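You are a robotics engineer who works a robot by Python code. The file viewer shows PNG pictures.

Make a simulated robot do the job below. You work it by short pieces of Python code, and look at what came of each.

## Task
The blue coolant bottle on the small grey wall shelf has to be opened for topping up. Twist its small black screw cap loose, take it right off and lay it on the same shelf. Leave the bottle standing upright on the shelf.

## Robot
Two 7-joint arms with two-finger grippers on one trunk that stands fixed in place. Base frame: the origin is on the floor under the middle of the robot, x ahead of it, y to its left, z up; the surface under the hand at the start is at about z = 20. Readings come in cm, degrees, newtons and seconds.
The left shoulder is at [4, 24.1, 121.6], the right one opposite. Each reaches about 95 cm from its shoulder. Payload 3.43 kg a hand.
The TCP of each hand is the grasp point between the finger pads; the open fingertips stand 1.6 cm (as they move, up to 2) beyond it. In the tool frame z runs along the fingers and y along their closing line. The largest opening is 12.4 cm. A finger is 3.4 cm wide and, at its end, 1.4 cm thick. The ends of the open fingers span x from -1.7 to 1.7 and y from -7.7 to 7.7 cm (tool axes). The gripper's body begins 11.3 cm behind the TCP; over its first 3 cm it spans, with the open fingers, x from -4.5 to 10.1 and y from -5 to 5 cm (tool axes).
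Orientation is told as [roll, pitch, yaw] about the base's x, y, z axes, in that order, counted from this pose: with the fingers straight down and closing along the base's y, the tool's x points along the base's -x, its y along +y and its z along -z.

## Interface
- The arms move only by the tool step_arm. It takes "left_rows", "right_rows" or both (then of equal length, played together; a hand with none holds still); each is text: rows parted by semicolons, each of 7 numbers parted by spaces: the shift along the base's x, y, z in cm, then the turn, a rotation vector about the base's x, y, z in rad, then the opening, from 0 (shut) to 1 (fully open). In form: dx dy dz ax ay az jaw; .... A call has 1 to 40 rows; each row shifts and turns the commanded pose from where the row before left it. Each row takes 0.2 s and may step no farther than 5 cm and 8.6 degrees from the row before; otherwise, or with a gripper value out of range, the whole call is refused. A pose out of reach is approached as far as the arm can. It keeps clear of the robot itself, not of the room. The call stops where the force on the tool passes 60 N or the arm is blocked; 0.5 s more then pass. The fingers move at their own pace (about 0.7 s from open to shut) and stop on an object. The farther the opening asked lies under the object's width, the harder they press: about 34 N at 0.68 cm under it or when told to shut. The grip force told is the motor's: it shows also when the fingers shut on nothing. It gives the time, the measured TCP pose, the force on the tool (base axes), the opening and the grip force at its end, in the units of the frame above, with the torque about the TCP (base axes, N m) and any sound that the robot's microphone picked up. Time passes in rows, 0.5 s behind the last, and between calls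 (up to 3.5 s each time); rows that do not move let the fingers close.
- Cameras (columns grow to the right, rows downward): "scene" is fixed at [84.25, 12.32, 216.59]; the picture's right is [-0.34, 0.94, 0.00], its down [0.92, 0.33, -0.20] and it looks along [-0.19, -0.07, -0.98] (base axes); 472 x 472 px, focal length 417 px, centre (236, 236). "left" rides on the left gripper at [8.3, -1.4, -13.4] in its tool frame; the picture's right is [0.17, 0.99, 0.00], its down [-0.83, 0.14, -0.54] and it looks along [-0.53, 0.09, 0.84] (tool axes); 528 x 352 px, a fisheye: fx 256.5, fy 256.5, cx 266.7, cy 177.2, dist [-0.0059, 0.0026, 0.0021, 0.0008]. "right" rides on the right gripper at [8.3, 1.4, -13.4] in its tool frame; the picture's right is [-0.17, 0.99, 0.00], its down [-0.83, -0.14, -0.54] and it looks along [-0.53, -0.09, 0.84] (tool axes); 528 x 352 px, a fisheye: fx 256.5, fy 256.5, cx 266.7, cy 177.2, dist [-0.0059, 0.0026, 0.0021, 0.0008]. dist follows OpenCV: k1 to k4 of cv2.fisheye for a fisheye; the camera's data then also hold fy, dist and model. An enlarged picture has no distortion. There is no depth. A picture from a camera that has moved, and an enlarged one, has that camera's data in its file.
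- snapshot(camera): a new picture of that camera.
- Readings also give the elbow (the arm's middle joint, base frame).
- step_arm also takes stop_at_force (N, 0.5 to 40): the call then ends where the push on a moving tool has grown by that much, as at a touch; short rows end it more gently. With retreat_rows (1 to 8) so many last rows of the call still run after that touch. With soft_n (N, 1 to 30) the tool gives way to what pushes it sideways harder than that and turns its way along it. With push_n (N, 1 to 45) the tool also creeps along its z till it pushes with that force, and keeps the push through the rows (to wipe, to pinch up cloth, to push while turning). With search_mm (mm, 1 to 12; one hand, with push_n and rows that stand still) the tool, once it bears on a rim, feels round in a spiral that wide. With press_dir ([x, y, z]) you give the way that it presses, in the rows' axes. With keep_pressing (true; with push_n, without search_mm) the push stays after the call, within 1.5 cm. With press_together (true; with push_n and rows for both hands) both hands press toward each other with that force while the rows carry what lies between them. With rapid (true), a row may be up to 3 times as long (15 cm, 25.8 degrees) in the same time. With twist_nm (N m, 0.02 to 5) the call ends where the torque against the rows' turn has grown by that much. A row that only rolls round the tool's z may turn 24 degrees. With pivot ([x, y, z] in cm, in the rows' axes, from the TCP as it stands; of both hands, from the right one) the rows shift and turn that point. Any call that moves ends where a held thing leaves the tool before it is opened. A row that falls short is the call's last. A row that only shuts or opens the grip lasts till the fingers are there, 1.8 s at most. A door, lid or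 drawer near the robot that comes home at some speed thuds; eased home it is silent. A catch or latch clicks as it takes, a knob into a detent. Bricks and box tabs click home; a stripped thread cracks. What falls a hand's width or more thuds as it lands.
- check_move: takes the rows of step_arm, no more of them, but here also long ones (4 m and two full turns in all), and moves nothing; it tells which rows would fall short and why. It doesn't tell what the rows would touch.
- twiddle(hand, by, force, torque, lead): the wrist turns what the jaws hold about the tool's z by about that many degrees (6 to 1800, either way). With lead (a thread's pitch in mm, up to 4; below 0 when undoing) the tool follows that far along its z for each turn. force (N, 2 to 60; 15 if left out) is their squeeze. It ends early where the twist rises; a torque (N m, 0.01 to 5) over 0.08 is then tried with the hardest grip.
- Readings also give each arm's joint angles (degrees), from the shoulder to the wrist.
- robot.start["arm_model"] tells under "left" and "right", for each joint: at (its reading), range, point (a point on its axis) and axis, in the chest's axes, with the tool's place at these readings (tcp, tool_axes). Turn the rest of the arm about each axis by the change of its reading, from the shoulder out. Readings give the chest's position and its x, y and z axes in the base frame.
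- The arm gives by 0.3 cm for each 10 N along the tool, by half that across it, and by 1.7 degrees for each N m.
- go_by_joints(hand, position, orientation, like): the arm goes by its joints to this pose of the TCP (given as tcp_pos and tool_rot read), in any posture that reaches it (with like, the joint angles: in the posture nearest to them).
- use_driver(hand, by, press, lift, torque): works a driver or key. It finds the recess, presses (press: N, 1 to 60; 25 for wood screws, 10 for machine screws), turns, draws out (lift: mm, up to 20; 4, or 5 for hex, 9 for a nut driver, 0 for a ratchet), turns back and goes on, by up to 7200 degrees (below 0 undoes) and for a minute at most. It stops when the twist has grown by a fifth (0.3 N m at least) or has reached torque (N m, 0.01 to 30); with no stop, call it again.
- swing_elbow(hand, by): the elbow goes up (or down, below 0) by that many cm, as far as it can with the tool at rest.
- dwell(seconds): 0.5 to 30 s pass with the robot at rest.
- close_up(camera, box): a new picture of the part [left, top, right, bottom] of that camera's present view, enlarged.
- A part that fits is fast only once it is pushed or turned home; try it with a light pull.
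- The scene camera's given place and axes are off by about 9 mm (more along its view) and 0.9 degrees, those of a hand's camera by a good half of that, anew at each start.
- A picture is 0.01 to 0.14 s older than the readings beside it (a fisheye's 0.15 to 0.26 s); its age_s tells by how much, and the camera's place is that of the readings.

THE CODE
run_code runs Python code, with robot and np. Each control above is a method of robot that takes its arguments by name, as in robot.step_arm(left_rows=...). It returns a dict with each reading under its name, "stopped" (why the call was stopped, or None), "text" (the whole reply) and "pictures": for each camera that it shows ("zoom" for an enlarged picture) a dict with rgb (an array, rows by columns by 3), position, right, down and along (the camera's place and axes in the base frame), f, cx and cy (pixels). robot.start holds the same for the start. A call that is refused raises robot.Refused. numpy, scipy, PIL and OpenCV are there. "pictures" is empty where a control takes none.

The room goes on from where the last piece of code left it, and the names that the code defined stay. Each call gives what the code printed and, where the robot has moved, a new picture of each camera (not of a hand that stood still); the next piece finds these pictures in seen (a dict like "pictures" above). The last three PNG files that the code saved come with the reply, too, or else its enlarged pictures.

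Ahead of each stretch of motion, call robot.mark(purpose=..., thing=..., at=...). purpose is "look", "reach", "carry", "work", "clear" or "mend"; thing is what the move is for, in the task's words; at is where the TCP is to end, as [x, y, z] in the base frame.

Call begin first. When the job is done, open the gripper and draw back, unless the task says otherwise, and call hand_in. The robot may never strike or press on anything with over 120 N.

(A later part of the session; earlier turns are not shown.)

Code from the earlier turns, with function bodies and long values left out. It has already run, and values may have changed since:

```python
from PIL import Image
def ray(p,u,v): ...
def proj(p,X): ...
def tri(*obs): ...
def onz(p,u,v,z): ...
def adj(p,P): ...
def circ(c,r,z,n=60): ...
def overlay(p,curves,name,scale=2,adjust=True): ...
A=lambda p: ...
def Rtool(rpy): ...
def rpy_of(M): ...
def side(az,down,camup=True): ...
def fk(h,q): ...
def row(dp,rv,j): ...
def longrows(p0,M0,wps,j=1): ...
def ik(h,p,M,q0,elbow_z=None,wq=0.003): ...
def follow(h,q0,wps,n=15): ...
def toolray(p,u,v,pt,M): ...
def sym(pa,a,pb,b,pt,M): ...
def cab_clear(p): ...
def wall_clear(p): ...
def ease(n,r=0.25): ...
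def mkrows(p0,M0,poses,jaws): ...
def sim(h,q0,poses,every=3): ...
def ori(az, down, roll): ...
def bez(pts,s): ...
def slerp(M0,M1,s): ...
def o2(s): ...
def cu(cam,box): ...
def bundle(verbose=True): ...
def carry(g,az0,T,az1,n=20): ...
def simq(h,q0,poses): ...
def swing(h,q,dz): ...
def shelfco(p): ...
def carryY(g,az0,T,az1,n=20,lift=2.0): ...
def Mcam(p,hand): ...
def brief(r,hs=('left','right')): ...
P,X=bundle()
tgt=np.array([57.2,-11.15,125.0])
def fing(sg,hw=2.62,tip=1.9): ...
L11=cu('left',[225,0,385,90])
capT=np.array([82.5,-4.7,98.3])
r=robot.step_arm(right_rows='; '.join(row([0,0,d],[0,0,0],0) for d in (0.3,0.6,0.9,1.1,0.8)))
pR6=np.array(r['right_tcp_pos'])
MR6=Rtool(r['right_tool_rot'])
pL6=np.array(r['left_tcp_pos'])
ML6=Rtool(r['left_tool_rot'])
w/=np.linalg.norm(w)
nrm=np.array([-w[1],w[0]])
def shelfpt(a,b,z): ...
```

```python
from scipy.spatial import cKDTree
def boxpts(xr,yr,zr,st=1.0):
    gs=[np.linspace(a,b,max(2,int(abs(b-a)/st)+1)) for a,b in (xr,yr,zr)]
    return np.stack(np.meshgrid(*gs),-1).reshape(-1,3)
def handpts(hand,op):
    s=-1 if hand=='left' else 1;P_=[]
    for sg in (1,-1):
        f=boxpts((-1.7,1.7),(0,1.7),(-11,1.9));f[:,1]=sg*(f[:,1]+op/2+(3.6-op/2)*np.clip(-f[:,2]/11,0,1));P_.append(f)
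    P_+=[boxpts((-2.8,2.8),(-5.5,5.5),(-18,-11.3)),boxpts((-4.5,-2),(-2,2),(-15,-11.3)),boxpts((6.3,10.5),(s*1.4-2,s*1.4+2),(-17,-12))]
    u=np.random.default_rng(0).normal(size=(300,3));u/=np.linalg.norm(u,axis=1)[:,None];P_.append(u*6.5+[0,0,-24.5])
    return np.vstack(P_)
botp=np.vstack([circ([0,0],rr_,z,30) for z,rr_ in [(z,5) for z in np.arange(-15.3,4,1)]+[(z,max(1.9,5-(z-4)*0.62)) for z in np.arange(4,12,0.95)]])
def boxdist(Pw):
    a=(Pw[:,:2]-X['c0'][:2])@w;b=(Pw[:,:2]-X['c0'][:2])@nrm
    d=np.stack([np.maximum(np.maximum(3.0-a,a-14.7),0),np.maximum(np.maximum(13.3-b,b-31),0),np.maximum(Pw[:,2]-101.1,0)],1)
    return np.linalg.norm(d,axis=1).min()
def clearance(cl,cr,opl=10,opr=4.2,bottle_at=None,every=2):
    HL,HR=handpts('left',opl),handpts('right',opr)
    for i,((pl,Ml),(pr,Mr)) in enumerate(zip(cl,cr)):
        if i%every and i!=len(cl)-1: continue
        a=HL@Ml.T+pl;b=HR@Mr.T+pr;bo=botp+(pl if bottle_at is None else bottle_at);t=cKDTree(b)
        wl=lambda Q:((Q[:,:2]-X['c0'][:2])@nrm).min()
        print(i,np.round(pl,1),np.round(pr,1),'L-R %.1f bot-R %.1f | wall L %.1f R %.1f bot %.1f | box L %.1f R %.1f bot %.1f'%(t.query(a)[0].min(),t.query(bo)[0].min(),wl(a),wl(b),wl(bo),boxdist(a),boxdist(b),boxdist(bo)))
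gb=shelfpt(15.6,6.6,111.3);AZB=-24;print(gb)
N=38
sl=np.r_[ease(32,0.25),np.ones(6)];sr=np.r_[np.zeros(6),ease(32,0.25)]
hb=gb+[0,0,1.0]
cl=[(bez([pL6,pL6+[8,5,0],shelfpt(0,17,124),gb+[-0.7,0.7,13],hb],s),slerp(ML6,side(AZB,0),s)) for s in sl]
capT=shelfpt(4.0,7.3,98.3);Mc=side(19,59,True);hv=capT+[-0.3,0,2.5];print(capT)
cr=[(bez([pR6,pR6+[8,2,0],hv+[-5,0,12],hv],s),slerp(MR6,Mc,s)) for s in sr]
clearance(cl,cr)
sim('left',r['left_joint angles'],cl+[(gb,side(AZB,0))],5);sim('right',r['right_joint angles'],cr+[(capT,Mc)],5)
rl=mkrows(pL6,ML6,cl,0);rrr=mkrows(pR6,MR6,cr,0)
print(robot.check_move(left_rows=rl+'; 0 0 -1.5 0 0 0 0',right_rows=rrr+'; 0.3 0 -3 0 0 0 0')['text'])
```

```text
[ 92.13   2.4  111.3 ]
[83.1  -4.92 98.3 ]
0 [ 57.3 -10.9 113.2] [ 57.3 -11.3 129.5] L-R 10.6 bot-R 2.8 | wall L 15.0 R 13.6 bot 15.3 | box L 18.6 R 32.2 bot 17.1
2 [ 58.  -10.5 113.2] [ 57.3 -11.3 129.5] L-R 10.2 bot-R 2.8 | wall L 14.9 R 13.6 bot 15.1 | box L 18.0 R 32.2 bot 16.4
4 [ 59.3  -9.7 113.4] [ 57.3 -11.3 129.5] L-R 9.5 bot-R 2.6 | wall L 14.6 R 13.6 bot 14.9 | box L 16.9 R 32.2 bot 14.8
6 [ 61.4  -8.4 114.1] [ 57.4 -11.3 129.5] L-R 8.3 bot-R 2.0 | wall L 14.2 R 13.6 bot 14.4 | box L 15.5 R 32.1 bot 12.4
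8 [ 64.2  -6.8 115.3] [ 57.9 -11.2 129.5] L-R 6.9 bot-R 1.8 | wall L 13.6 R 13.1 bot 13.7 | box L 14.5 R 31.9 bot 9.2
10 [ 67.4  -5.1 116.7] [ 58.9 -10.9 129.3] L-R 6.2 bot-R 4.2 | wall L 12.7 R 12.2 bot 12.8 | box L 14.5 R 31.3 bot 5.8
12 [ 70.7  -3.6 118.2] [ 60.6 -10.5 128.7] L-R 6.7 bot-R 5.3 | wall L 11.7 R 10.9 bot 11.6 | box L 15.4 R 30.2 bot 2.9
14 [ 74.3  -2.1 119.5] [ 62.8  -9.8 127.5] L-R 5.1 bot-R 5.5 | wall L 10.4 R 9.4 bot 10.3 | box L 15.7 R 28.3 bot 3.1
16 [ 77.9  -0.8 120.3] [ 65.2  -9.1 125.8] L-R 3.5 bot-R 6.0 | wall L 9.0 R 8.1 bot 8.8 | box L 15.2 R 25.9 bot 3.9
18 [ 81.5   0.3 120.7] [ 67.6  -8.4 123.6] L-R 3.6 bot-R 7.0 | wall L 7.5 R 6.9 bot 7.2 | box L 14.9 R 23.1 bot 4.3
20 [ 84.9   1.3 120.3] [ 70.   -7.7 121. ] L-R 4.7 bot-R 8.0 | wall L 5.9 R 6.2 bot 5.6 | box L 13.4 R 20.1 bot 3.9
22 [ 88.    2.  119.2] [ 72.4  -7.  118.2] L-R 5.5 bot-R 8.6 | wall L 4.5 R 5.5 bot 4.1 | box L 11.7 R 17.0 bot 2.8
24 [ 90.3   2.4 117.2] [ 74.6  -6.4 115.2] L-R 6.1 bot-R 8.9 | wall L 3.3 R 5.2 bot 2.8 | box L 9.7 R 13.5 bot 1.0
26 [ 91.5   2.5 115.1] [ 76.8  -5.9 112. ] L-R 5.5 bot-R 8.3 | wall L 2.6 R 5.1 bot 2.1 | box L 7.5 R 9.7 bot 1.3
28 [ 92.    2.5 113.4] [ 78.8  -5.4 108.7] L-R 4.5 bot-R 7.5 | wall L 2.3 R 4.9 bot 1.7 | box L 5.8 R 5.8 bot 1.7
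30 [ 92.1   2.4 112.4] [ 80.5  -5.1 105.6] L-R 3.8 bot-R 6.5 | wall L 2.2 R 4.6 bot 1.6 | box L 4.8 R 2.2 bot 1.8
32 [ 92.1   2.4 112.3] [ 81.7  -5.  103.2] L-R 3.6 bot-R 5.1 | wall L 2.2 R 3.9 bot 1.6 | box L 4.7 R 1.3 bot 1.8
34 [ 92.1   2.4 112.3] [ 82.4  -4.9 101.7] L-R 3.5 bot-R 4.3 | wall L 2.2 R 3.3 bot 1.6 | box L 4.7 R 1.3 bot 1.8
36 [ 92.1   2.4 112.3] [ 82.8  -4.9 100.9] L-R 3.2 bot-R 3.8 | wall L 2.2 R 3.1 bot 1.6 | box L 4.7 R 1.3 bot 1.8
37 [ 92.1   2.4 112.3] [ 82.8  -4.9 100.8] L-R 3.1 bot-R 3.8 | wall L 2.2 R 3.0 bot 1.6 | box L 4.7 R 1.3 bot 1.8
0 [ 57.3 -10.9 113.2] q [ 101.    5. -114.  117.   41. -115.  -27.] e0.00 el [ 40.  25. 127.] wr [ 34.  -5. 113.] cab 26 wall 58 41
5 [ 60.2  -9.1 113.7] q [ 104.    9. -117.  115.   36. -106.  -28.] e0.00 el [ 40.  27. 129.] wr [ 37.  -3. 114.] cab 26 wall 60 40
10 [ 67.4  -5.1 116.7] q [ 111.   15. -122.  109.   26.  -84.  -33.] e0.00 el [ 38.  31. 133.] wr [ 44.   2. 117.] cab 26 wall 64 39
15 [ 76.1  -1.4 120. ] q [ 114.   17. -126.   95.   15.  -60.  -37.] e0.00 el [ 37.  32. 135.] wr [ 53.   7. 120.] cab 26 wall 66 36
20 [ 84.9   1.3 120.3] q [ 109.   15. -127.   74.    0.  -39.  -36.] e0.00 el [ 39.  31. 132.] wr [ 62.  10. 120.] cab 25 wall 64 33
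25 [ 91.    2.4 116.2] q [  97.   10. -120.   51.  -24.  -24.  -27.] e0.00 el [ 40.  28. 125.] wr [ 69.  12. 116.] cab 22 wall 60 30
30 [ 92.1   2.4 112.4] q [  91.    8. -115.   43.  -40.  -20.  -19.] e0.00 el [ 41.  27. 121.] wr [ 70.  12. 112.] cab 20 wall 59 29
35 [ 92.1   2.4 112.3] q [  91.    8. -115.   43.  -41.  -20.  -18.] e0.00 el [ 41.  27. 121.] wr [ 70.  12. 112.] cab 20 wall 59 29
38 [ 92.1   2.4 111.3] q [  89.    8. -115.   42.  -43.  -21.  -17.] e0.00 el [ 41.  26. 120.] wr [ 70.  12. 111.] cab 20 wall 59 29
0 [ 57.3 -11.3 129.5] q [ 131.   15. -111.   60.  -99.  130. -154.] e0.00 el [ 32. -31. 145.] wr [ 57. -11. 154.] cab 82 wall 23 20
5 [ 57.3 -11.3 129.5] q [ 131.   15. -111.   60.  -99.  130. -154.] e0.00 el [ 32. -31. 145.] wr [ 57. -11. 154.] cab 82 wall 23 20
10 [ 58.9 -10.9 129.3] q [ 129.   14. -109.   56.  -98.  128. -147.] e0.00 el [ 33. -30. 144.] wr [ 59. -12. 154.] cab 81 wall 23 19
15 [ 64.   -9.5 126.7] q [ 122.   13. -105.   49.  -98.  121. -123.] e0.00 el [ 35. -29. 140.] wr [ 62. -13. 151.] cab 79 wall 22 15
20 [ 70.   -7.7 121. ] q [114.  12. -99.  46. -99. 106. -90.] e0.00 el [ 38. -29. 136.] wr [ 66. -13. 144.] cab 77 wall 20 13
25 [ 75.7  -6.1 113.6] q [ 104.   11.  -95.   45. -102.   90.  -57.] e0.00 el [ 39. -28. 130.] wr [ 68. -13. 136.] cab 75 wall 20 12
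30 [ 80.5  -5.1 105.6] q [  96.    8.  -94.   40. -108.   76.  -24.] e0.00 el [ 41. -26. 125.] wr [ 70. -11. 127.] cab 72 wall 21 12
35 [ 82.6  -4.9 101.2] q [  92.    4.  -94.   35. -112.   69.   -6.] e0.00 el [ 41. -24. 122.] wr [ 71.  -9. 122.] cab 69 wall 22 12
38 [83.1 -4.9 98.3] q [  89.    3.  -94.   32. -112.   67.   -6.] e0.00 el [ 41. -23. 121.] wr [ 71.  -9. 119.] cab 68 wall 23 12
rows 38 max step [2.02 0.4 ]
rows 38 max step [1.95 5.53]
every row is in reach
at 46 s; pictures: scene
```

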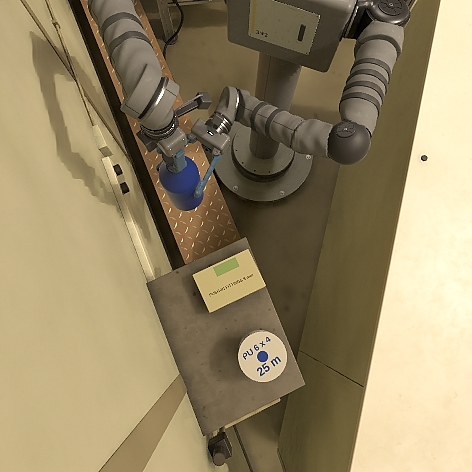

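```python
gb=shelfpt(16.2,6.5,111.3);AZB=-26;print(gb,np.linalg.norm(gb[:2]-X['cap'][:2]))
sl=np.r_[ease(32,0.25),np.ones(7)];sr=np.r_[np.zeros(7),ease(32,0.25)]
hb=gb+[0,0,0.9]
cl=[(bez([pL6,pL6+[10,6,-1],shelfpt(2,16,123),gb+[0,0,15],hb],s),slerp(ML6,side(AZB,0),s)) for s in sl]
capT=shelfpt(3.9,7.0,98.3);Mc=side(20,59,True);hv=capT+[0,0,2.2];print(capT)
cr=[(bez([pR6,pR6+[6,0,0],hv+[-5,-2,11],hv],s),slerp(MR6,Mc,s)) for s in sr]
clearance(cl,cr)
rl=mkrows(pL6,ML6,cl,0);rrr=mkrows(pR6,MR6,cr,0)
print(robot.check_move(left_rows=rl+'; 0 0 -1.5 0 0 0 0',right_rows=rrr+'; 0 0 -3 0 0 0 0')['text'])
```

```text
[ 92.64   2.73 111.3 ] 2.6572982699522205
[83.23 -5.2  98.3 ]
0 [ 57.3 -10.9 113.2] [ 57.3 -11.3 129.5] L-R 10.6 bot-R 2.8 | wall L 15.0 R 13.6 bot 15.3 | box L 18.6 R 32.2 bot 17.1
2 [ 58.1 -10.4 113.1] [ 57.3 -11.3 129.5] L-R 10.2 bot-R 2.9 | wall L 14.8 R 13.6 bot 15.1 | box L 17.8 R 32.2 bot 16.2
4 [ 59.8  -9.5 113.2] [ 57.3 -11.3 129.5] L-R 9.4 bot-R 2.8 | wall L 14.5 R 13.6 bot 14.7 | box L 16.3 R 32.2 bot 14.3
6 [ 62.2  -8.  113.7] [ 57.3 -11.3 129.5] L-R 7.9 bot-R 2.3 | wall L 13.9 R 13.6 bot 14.1 | box L 14.6 R 32.2 bot 11.5
8 [ 65.4  -6.3 114.7] [ 57.5 -11.3 129.5] L-R 6.1 bot-R 3.6 | wall L 13.1 R 13.4 bot 13.2 | box L 13.4 R 32.1 bot 8.0
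10 [ 68.8  -4.6 116.2] [ 58.1 -11.3 129.4] L-R 6.0 bot-R 6.6 | wall L 12.2 R 12.7 bot 12.2 | box L 13.6 R 31.8 bot 4.3
12 [ 72.3  -3.  117.8] [ 59.2 -11.2 129. ] L-R 7.3 bot-R 8.3 | wall L 11.0 R 11.5 bot 10.9 | box L 14.9 R 31.1 bot 1.5
14 [ 75.9  -1.7 119.2] [ 61.  -11.  128.1] L-R 6.2 bot-R 9.2 | wall L 9.7 R 9.9 bot 9.5 | box L 14.8 R 29.8 bot 2.8
16 [ 79.5  -0.4 120.3] [ 63.2 -10.6 126.5] L-R 6.0 bot-R 10.3 | wall L 8.3 R 8.3 bot 8.0 | box L 14.9 R 27.6 bot 3.9
18 [ 83.    0.6 120.9] [ 65.6 -10.2 124.4] L-R 7.0 bot-R 11.2 | wall L 6.8 R 6.9 bot 6.4 | box L 14.5 R 24.9 bot 4.5
20 [ 86.3   1.4 120.8] [ 68.1  -9.6 121.9] L-R 8.0 bot-R 11.8 | wall L 5.3 R 5.8 bot 4.8 | box L 13.5 R 21.8 bot 4.4
22 [ 89.1   2.1 119.8] [ 70.6  -9.  119.1] L-R 8.7 bot-R 12.0 | wall L 3.9 R 4.9 bot 3.4 | box L 12.2 R 18.7 bot 3.4
24 [ 91.2   2.5 117.8] [ 73.2  -8.4 116.1] L-R 8.9 bot-R 11.8 | wall L 2.9 R 4.2 bot 2.3 | box L 10.2 R 15.4 bot 1.7
26 [ 92.2   2.7 115.4] [ 75.6  -7.7 112.9] L-R 8.5 bot-R 10.8 | wall L 2.4 R 4.0 bot 1.7 | box L 7.9 R 11.5 bot 1.8
28 [ 92.6   2.7 113.5] [ 77.9  -7.  109.7] L-R 7.0 bot-R 9.5 | wall L 2.3 R 3.8 bot 1.5 | box L 5.9 R 7.5 bot 2.0
30 [ 92.6   2.7 112.3] [ 80.   -6.4 106.5] L-R 6.0 bot-R 8.1 | wall L 2.3 R 3.8 bot 1.5 | box L 4.8 R 3.8 bot 2.0
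32 [ 92.6   2.7 112.2] [ 81.6  -5.8 103.8] L-R 5.3 bot-R 6.4 | wall L 2.3 R 3.4 bot 1.5 | box L 4.6 R 2.0 bot 2.0
34 [ 92.6   2.7 112.2] [ 82.6  -5.5 101.9] L-R 4.5 bot-R 5.1 | wall L 2.3 R 2.9 bot 1.5 | box L 4.6 R 1.9 bot 2.0
36 [ 92.6   2.7 112.2] [ 83.1  -5.3 100.8] L-R 3.7 bot-R 4.4 | wall L 2.3 R 2.6 bot 1.5 | box L 4.6 R 1.7 bot 2.0
38 [ 92.6   2.7 112.2] [ 83.2  -5.2 100.5] L-R 3.4 bot-R 4.2 | wall L 2.3 R 2.6 bot 1.5 | box L 4.6 R 1.6 bot 2.0
rows 39 max step [2.07 0.49]
rows 39 max step [2.03 5.49]
every row is in reach
at 46 s; pictures: scene
```

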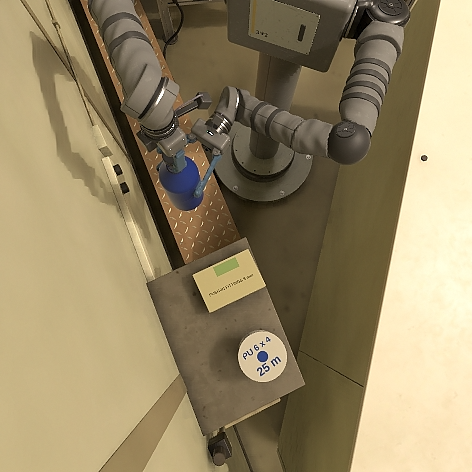

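```python
cl=[(bez([pL6,pL6+[10,6,-1],shelfpt(2,15,125.5),gb+[0,0,15],hb],s),slerp(ML6,side(AZB,0),s)) for s in sl]
print(min(boxdist(botp+p) for p,M in cl))
rl=mkrows(pL6,ML6,cl,0)
robot.mark(purpose="carry",thing="blue coolant bottle",at=gb.tolist())
r=robot.step_arm(left_rows=rl,right_rows=rrr);brief(r)
S9=cu('scene',[125,245,245,365]);R9=cu('right',[150,60,400,280])
```

```text
1.513240368853078
rows 39 max step [2.12 0.49]
t 54.6 stopped None
left {'tcp_pos': [92.49, 2.63, 112.1], 'tool_rot': [-164.4, 89.9, -10.5], 'contact_force': [-0.1, -0.7, -9.4], 'torque': [-0.03, 0.0, 0.01], 'opening': 9.95, 'grasp_force': 33.1, 'joint angles': [85.2, 9.3, -100.1, 39.1, -61.5, -13.0, -16.2], 'elbow': [40.45, 26.85, 117.82], "joints allow a turn about the tool's z of": [190.0, -360.0]}
right {'tcp_pos': [83.16, -5.06, 100.48], 'tool_rot': [-0.1, 30.9, -160.3], 'contact_force': [0.4, 0.5, 0.8], 'torque': [0.0, 0.04, -0.02], 'opening': 4.15, 'grasp_force': 34.2, 'joint angles': [91.0, 3.0, -93.5, 32.3, -111.2, 68.8, -7.7], 'elbow': [40.35, -22.83, 121.76], "joints allow a turn about the tool's z of": [180.0, -160.0]}
at 55 s; pictures: scene, right, left, 080_zoom.png, 081_zoom.png
```

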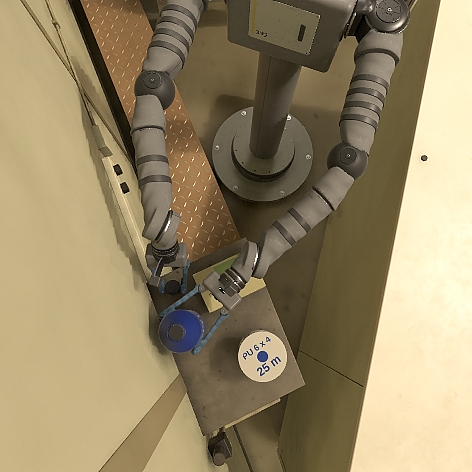

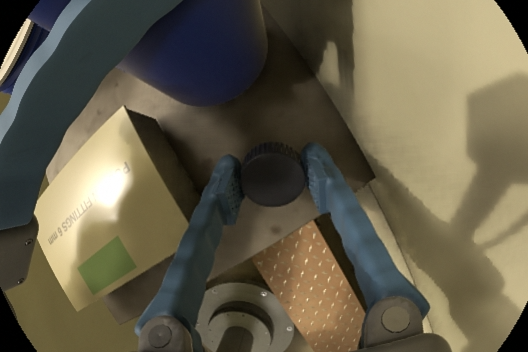

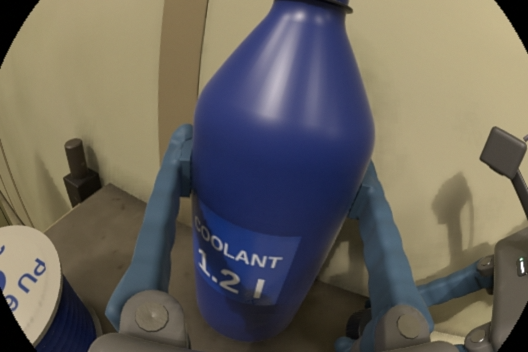

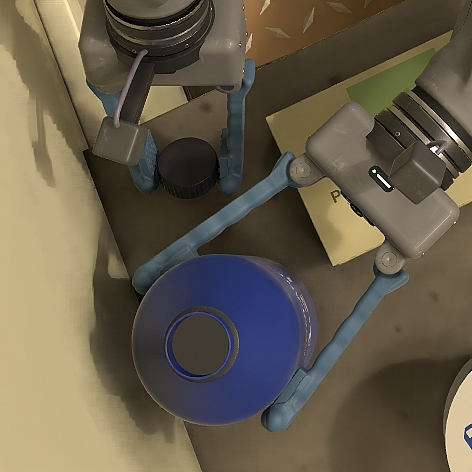

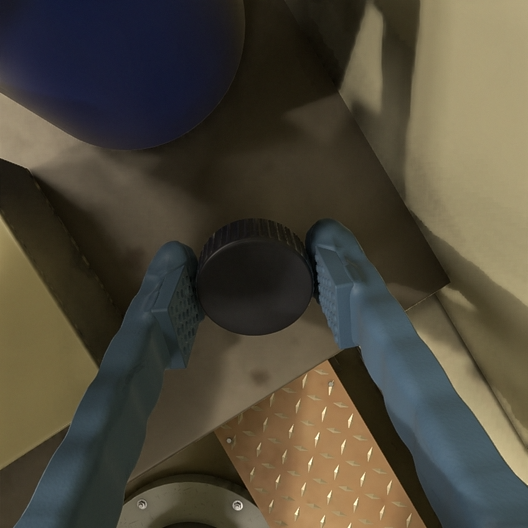

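```python
r=robot.step_arm(left_rows='; '.join(row([0,0,-d],[0,0,0],0) for d in (0.25,0.25,0.2,0.15,0.12,0.1,0.1,0.1,0.1)),stop_at_force=7);brief(r,['left'])
robot.mark(purpose="carry",thing="black screw cap",at=capT.tolist())
r=robot.step_arm(right_rows='; '.join(row([0.12*d,0.05*d,-d],[0,0,0],0) for d in (0.45,0.45,0.4,0.3,0.2,0.15,0.12,0.12,0.12,0.12,0.12,0.12,0.12,0.12)),stop_at_force=3);brief(r)
S9=cu('scene',[135,255,215,335]);R9=cu('right',[190,100,360,260])
```

```text
t 57.0 stopped stopped in row 9 (left hand): the force on the tool changed by as much as was asked; the commanded pose now lies on the row's line, as far along as the tool got
left {'tcp_pos': [92.48, 2.55, 111.2], 'tool_rot': [124.9, 89.9, -81.1], 'contact_force': [1.4, 0.4, -7.4], 'torque': [-0.02, 0.04, 0.0], 'opening': 9.95, 'grasp_force': 32.9, 'joint angles': [84.1, 9.0, -99.1, 38.4, -64.2, -13.1, -14.6], 'elbow': [40.45, 26.93, 117.34], "joints allow a turn about the tool's z of": [190.0, -360.0]}
["stopped in row 9 (left hand): the force on the tool changed by as much as was asked; the commanded pose now lies on the row's line, as far along as the tool got"]
t 59.8 stopped stopped in row 11 (right hand): the force on the tool changed by as much as was asked; the commanded pose now lies on the row's line, as far along as the tool got
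left {'tcp_pos': [92.42, 2.6, 111.46], 'tool_rot': [77.6, 89.7, -128.3], 'contact_force': [0.6, 0.5, -8.3], 'torque': [0.0, 0.05, 0.0], 'opening': 9.95, 'grasp_force': 33.7, 'joint angles': [84.2, 9.1, -99.3, 38.8, -63.0, -13.3, -15.6], 'elbow': [40.57, 27.02, 117.53]}
right {'tcp_pos': [83.43, -4.98, 98.41], 'tool_rot': [-0.1, 30.9, -160.3], 'contact_force': [-1.4, -0.2, 1.2], 'torque': [-0.04, 0.02, -0.05], 'opening': 4.15, 'grasp_force': 33.8, 'joint angles': [89.0, 1.6, -93.3, 29.6, -110.8, 66.9, -8.5], 'elbow': [40.62, -21.97, 120.74], "joints allow a turn about the tool's z of": [180.0, -160.0]}
["stopped in row 11 (right hand): the force on the tool changed by as much as was asked; the commanded pose now lies on the row's line, as far along as the tool got"]
at 60 s; pictures: scene, right, left, 085_zoom.png, 086_zoom.png
```

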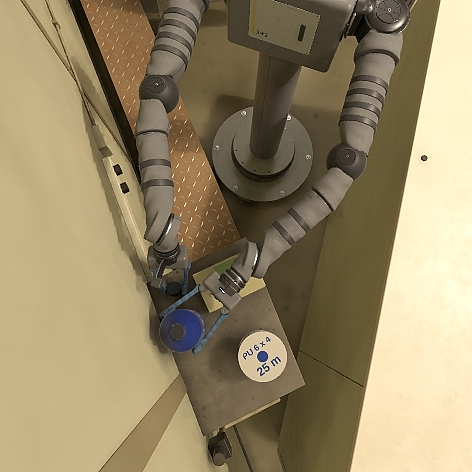

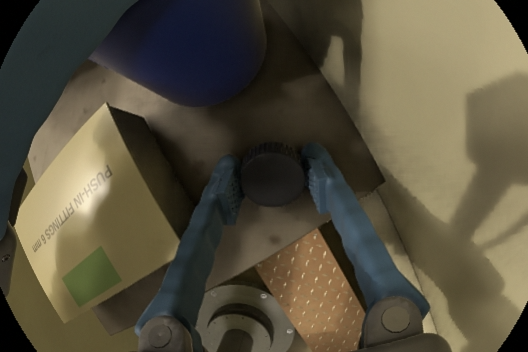

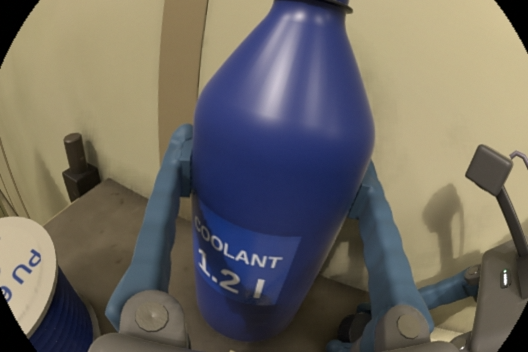

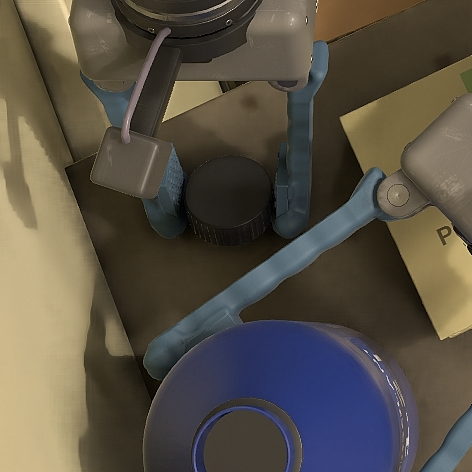

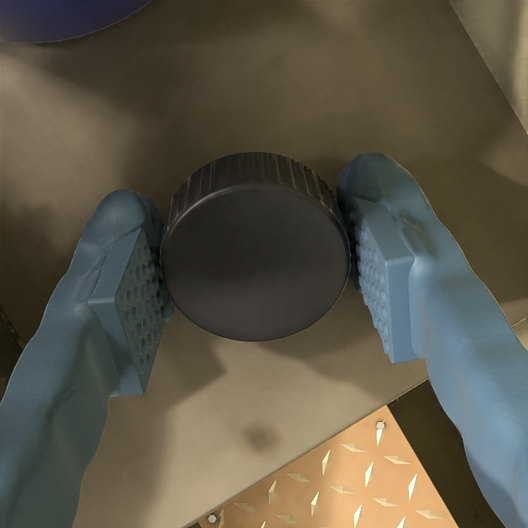

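```python
robot.mark(purpose="clear",thing="black screw cap",at=r['right_tcp_pos'])
Z0=[0,0,0]
r=robot.step_arm(left_rows='; '.join(row([0,0,-d],Z0,0) for d in (0.07,0.06,0.05,0,0)),right_rows='; '.join(row(Z0,Z0,j) for j in (0.32,0.35,0.38,0.42,0.42)));brief(r)
S9=cu('scene',[135,255,215,335]);R9=cu('right',[190,100,360,260])
```

```text
t 61.2 stopped None
left {'tcp_pos': [92.41, 2.58, 111.45], 'tool_rot': [55.7, 89.9, -150.3], 'contact_force': [0.4, -0.7, -4.3], 'mean force': [0.24, 0.15, -3.9], 'torque': [-0.06, -0.03, -0.02], 'opening': 9.95, 'grasp_force': 33.3, 'joint angles': [84.2, 9.1, -99.2, 38.7, -63.1, -13.2, -15.5], 'elbow': [40.57, 27.02, 117.53], "joints allow a turn about the tool's z of": [190.0, -360.0]}
right {'tcp_pos': [83.51, -4.99, 98.33], 'tool_rot': [0.0, 30.7, -160.3], 'contact_force': [-0.3, 0.2, 1.7], 'mean force': [-0.49, 0.53, 0.6], 'torque': [0.01, 0.01, 0.02], 'opening': 5.2, 'grasp_force': 0.1, 'joint angles': [89.0, 1.2, -93.2, 28.7, -110.7, 67.0, -9.0], 'elbow': [40.57, -21.94, 120.54], "joints allow a turn about the tool's z of": [180.0, -160.0]}
at 61 s; pictures: scene, right, left, 089_zoom.png, 090_zoom.png
```

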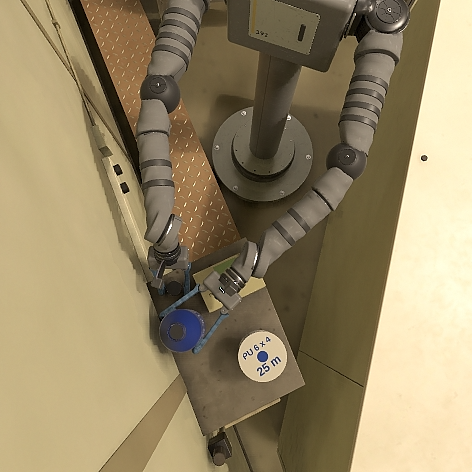

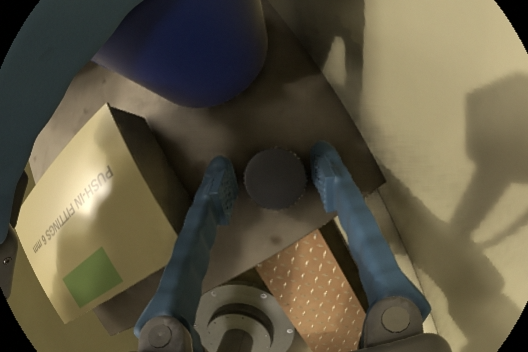

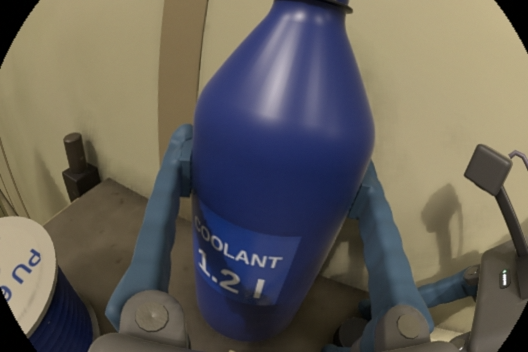

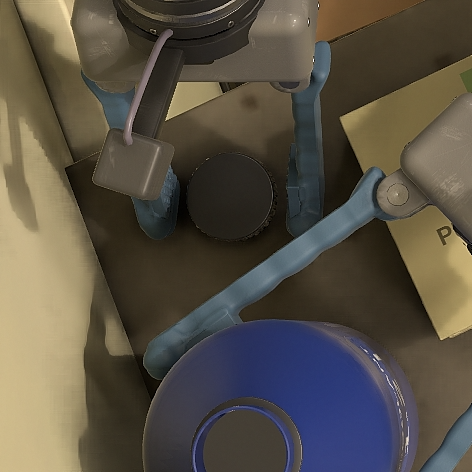

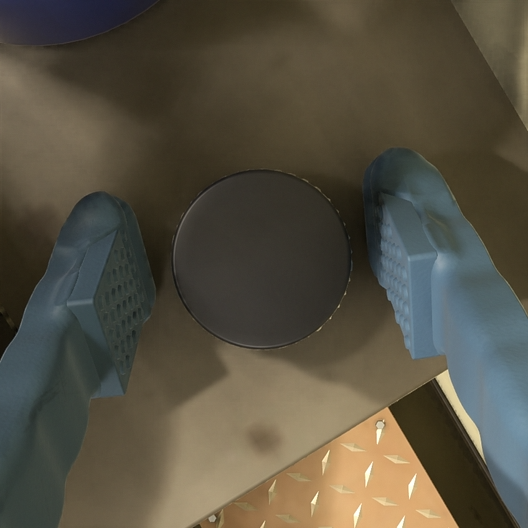

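```python
pR7=np.array(r['right_tcp_pos']);MR7=Rtool(r['right_tool_rot']);pL7=np.array(r['left_tcp_pos']);ML7=Rtool(r['left_tool_rot'])
a_=ML7[:,2]*[1,1,0]
sl=np.r_[np.zeros(6),ease(12,0.3)];sr=np.r_[ease(15,0.3),np.ones(3)]
endL=pL7-a_*15+[0,0,7];endR=pR7+[-14,-5,14]
cl=[(bez([pL7,pL7-a_*8+[0,0,1],endL],s),slerp(ML7,side(-22,0),s*s)) for s in sl]
cr=[(bez([pR7,pR7+[-2.5,-0.9,7],endR],s),MR7) for s in sr]
clearance(cl,cr,12.4,5.2,bottle_at=pL7)
sim('left',r['left_joint angles'],cl,2);sim('right',r['right_joint angles'],cr,6)
jl=[0.76,0.8,0.86,0.94]+[1]*14
rl=mkrows(pL7,ML7,cl,jl);rrr=mkrows(pR7,MR7,cr,[0.42]*9+list(np.linspace(0.48,1,7))+[1,1])
print(robot.check_move(left_rows=rl,right_rows=rrr)['text'])
clearance(cl[11:],cr[11:],12.4,12.4,bottle_at=pL7)
```

```text
0 [ 92.4   2.6 111.4] [83.5 -5.  98.5] L-R 1.5 bot-R 3.6 | wall L 1.9 R 2.1 bot 1.5 | box L 3.9 R 0.8 bot 2.0
2 [ 92.4   2.6 111.4] [83.  -5.2 99.7] L-R 2.7 bot-R 4.1 | wall L 1.9 R 2.3 bot 1.5 | box L 3.9 R 0.9 bot 2.0
4 [ 92.4   2.6 111.4] [ 81.6  -5.7 102. ] L-R 4.5 bot-R 5.6 | wall L 1.9 R 2.9 bot 1.5 | box L 3.9 R 1.1 bot 2.0
6 [ 92.2   2.7 111.5] [ 79.4  -6.5 104.7] L-R 5.2 bot-R 7.9 | wall L 2.1 R 3.7 bot 1.5 | box L 3.9 R 1.9 bot 2.0
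8 [ 90.3   3.6 111.9] [ 76.6  -7.5 107.3] L-R 6.3 bot-R 10.9 | wall L 4.0 R 4.9 bot 1.5 | box L 4.3 R 5.5 bot 2.0
10 [ 87.1   5.2 112.9] [ 73.1  -8.7 110. ] L-R 7.8 bot-R 14.5 | wall L 7.4 R 6.3 bot 1.5 | box L 6.0 R 9.5 bot 2.0
12 [ 83.9   6.7 114.6] [ 70.5  -9.7 111.7] L-R 9.3 bot-R 17.4 | wall L 10.5 R 7.4 bot 1.5 | box L 8.8 R 12.5 bot 2.0
14 [ 80.8   8.2 116.8] [ 69.5 -10.  112.3] L-R 9.9 bot-R 18.4 | wall L 13.5 R 7.8 bot 1.5 | box L 11.2 R 13.5 bot 2.0
16 [ 79.1   9.1 118.3] [ 69.5 -10.  112.3] L-R 10.3 bot-R 18.4 | wall L 15.2 R 7.8 bot 1.5 | box L 12.7 R 13.5 bot 2.0
17 [ 78.9   9.2 118.4] [ 69.5 -10.  112.3] L-R 10.3 bot-R 18.4 | wall L 15.4 R 7.8 bot 1.5 | box L 12.9 R 13.5 bot 2.0
0 [ 92.4   2.6 111.4] q [ 84.   9. -99.  39. -63. -13. -16.] e0.00 el [ 40.  27. 117.] wr [ 70.  13. 111.] cab 19 wall 60 29
2 [ 92.4   2.6 111.4] q [ 84.   9. -99.  39. -63. -13. -16.] e0.00 el [ 40.  27. 117.] wr [ 70.  13. 111.] cab 19 wall 60 29
4 [ 92.4   2.6 111.4] q [ 84.   9. -99.  39. -63. -13. -16.] e0.00 el [ 40.  27. 117.] wr [ 70.  13. 111.] cab 19 wall 60 29
6 [ 92.2   2.7 111.5] q [  85.   10. -100.   40.  -59.  -14.  -18.] e0.00 el [ 40.  27. 118.] wr [ 70.  13. 112.] cab 19 wall 60 30
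8 [ 90.3   3.6 111.9] q [  88.   15. -107.   51.  -41.  -20.  -28.] e0.00 el [ 40.  31. 120.] wr [ 68.  14. 112.] cab 16 wall 62 32
10 [ 87.1   5.2 112.9] q [  93.   21. -112.   66.  -27.  -28.  -34.] e0.00 el [ 39.  35. 123.] wr [ 65.  16. 113.] cab 15 wall 66 35
12 [ 83.9   6.7 114.6] q [  98.   27. -116.   78.  -17.  -34.  -39.] e0.00 el [ 38.  38. 125.] wr [ 62.  17. 115.] cab 15 wall 69 38
14 [ 80.8   8.2 116.8] q [ 103.   31. -118.   88.   -9.  -40.  -42.] e0.00 el [ 36.  41. 128.] wr [ 58.  18. 117.] cab 17 wall 72 41
16 [ 79.1   9.1 118.3] q [ 106.   33. -119.   93.   -5.  -43.  -44.] e0.00 el [ 35.  42. 129.] wr [ 56.  18. 118.] cab 18 wall 74 42
17 [ 78.9   9.2 118.4] q [ 106.   33. -119.   93.   -4.  -43.  -44.] e0.00 el [ 35.  42. 129.] wr [ 56.  18. 118.] cab 18 wall 74 43
0 [83.5 -5.  98.5] q [  89.    1.  -93.   28. -111.   67.  -10.] e0.00 el [ 41. -22. 121.] wr [ 72.  -9. 120.] cab 67 wall 24 12
6 [ 79.4  -6.5 104.7] q [  96.   13.  -96.   54. -115.   73.    3.] e0.00 el [ 40. -30. 125.] wr [ 68. -11. 126.] cab 76 wall 18 13
12 [ 70.5  -9.7 111.7] q [ 106.   28.  -96.   82. -117.   80.   14.] e0.00 el [ 37. -39. 130.] wr [ 59. -14. 133.] cab 85 wall 14 17
17 [ 69.5 -10.  112.3] q [ 106.   30.  -96.   85. -118.   81.   15.] e0.00 el [ 36. -40. 131.] wr [ 58. -14. 133.] cab 86 wall 13 18
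rows 18 max step [2.02 0.73]
rows 18 max step [2.34 0.  ]
every row is in reach
0 [ 85.4   6.  113.7] [ 71.6  -9.2 111. ] L-R 6.8 bot-R 16.3 | wall L 9.0 R 3.6 bot 1.5 | box L 7.3 R 10.4 bot 2.0
2 [ 82.3   7.5 115.6] [ 69.8  -9.9 112.2] L-R 7.8 bot-R 18.2 | wall L 12.1 R 4.4 bot 1.5 | box L 10.0 R 12.4 bot 2.0
4 [ 79.8   8.7 117.7] [ 69.5 -10.  112.3] L-R 8.3 bot-R 18.5 | wall L 14.6 R 4.5 bot 1.5 | box L 12.1 R 12.7 bot 2.0
6 [ 78.9   9.2 118.4] [ 69.5 -10.  112.3] L-R 8.5 bot-R 18.5 | wall L 15.4 R 4.5 bot 1.5 | box L 12.9 R 12.7 bot 2.0
at 61 s; pictures: scene
```

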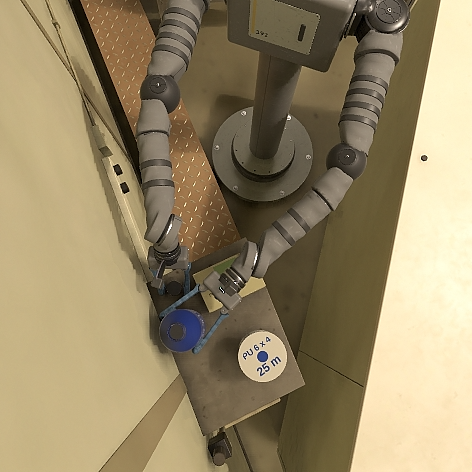

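```python
sl=np.r_[np.zeros(7),ease(12,0.3)];sr=ease(19,0.3)
cl=[(bez([pL7,pL7-a_*8+[0,0,1],endL],s),slerp(ML7,side(-22,0),s*s)) for s in sl]
cr=[(bez([pR7,pR7+[-2.5,-1.0,7],endR],s),MR7) for s in sr]
rl=mkrows(pL7,ML7,cl,[0.76,0.8,0.86,0.94]+[1]*15);rrr=mkrows(pR7,MR7,cr,[0.42]*12+list(np.linspace(0.5,1,6))+[1])
robot.mark(purpose="clear",thing="blue coolant bottle",at=endL.tolist())
r=robot.step_arm(left_rows=rl,right_rows=rrr);brief(r)
S10=cu('scene',[120,220,330,430]);R10=cu('right',[120,0,380,200]);L12=cu('left',[150,0,440,290])
```

```text
rows 19 max step [2.02 0.73]
rows 19 max step [1.8 0. ]
t 66.5 stopped None
left {'tcp_pos': [78.96, 9.13, 118.12], 'tool_rot': [-179.9, 89.7, -21.8], 'contact_force': [-0.2, -0.7, 0.3], 'torque': [-0.01, -0.02, -0.01], 'opening': 12.35, 'grasp_force': 0.0, 'joint angles': [104.2, 34.1, -116.6, 93.2, -4.7, -43.2, -46.2], 'elbow': [35.11, 42.41, 128.05], "joints allow a turn about the tool's z of": [160.0, -340.0]}
right {'tcp_pos': [69.26, -10.01, 112.39], 'tool_rot': [0.3, 31.1, -160.3], 'contact_force': [-0.3, 0.3, -1.4], 'torque': [-0.03, -0.04, 0.02], 'opening': 12.39, 'grasp_force': 0.1, 'joint angles': [106.6, 29.9, -96.4, 85.5, -117.9, 80.7, 15.7], 'elbow': [35.98, -39.84, 130.7], "joints allow a turn about the tool's z of": [180.0, -190.0]}
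at 67 s; pictures: scene, right, left, 095_zoom.png, 096_zoom.png, 097_zoom.png
```

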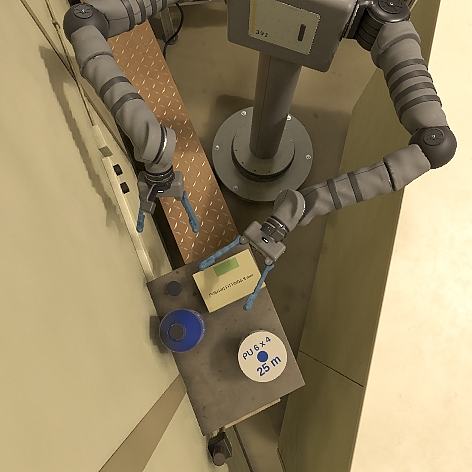

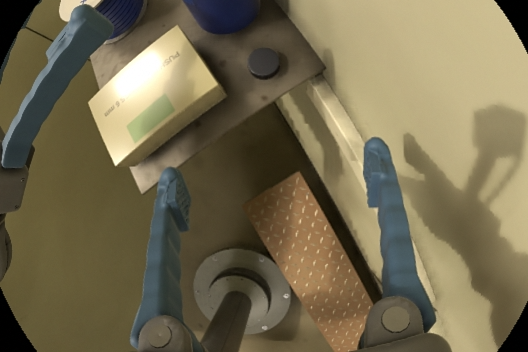

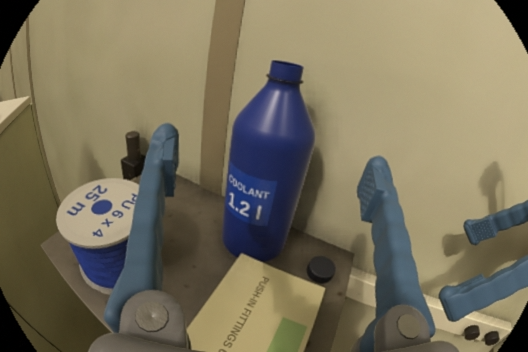

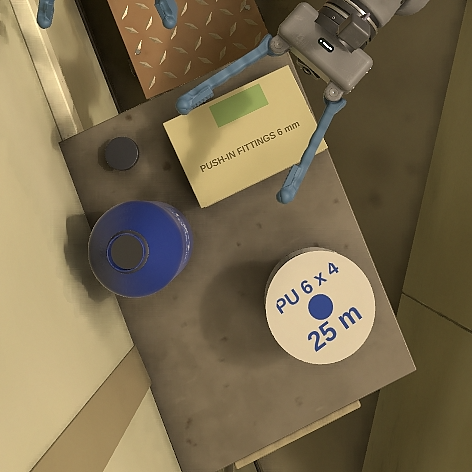

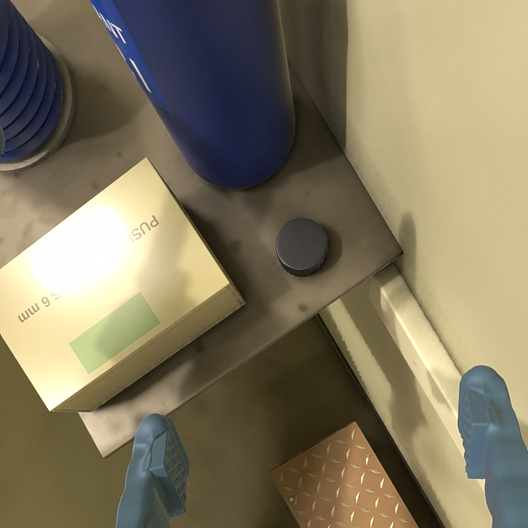

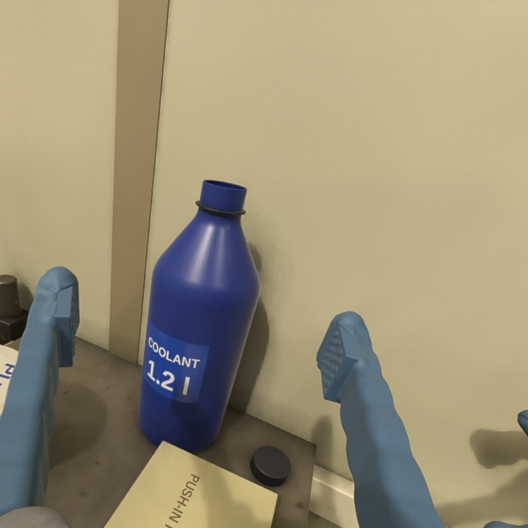

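Request:
hand_in()

```text
Handed in.
```

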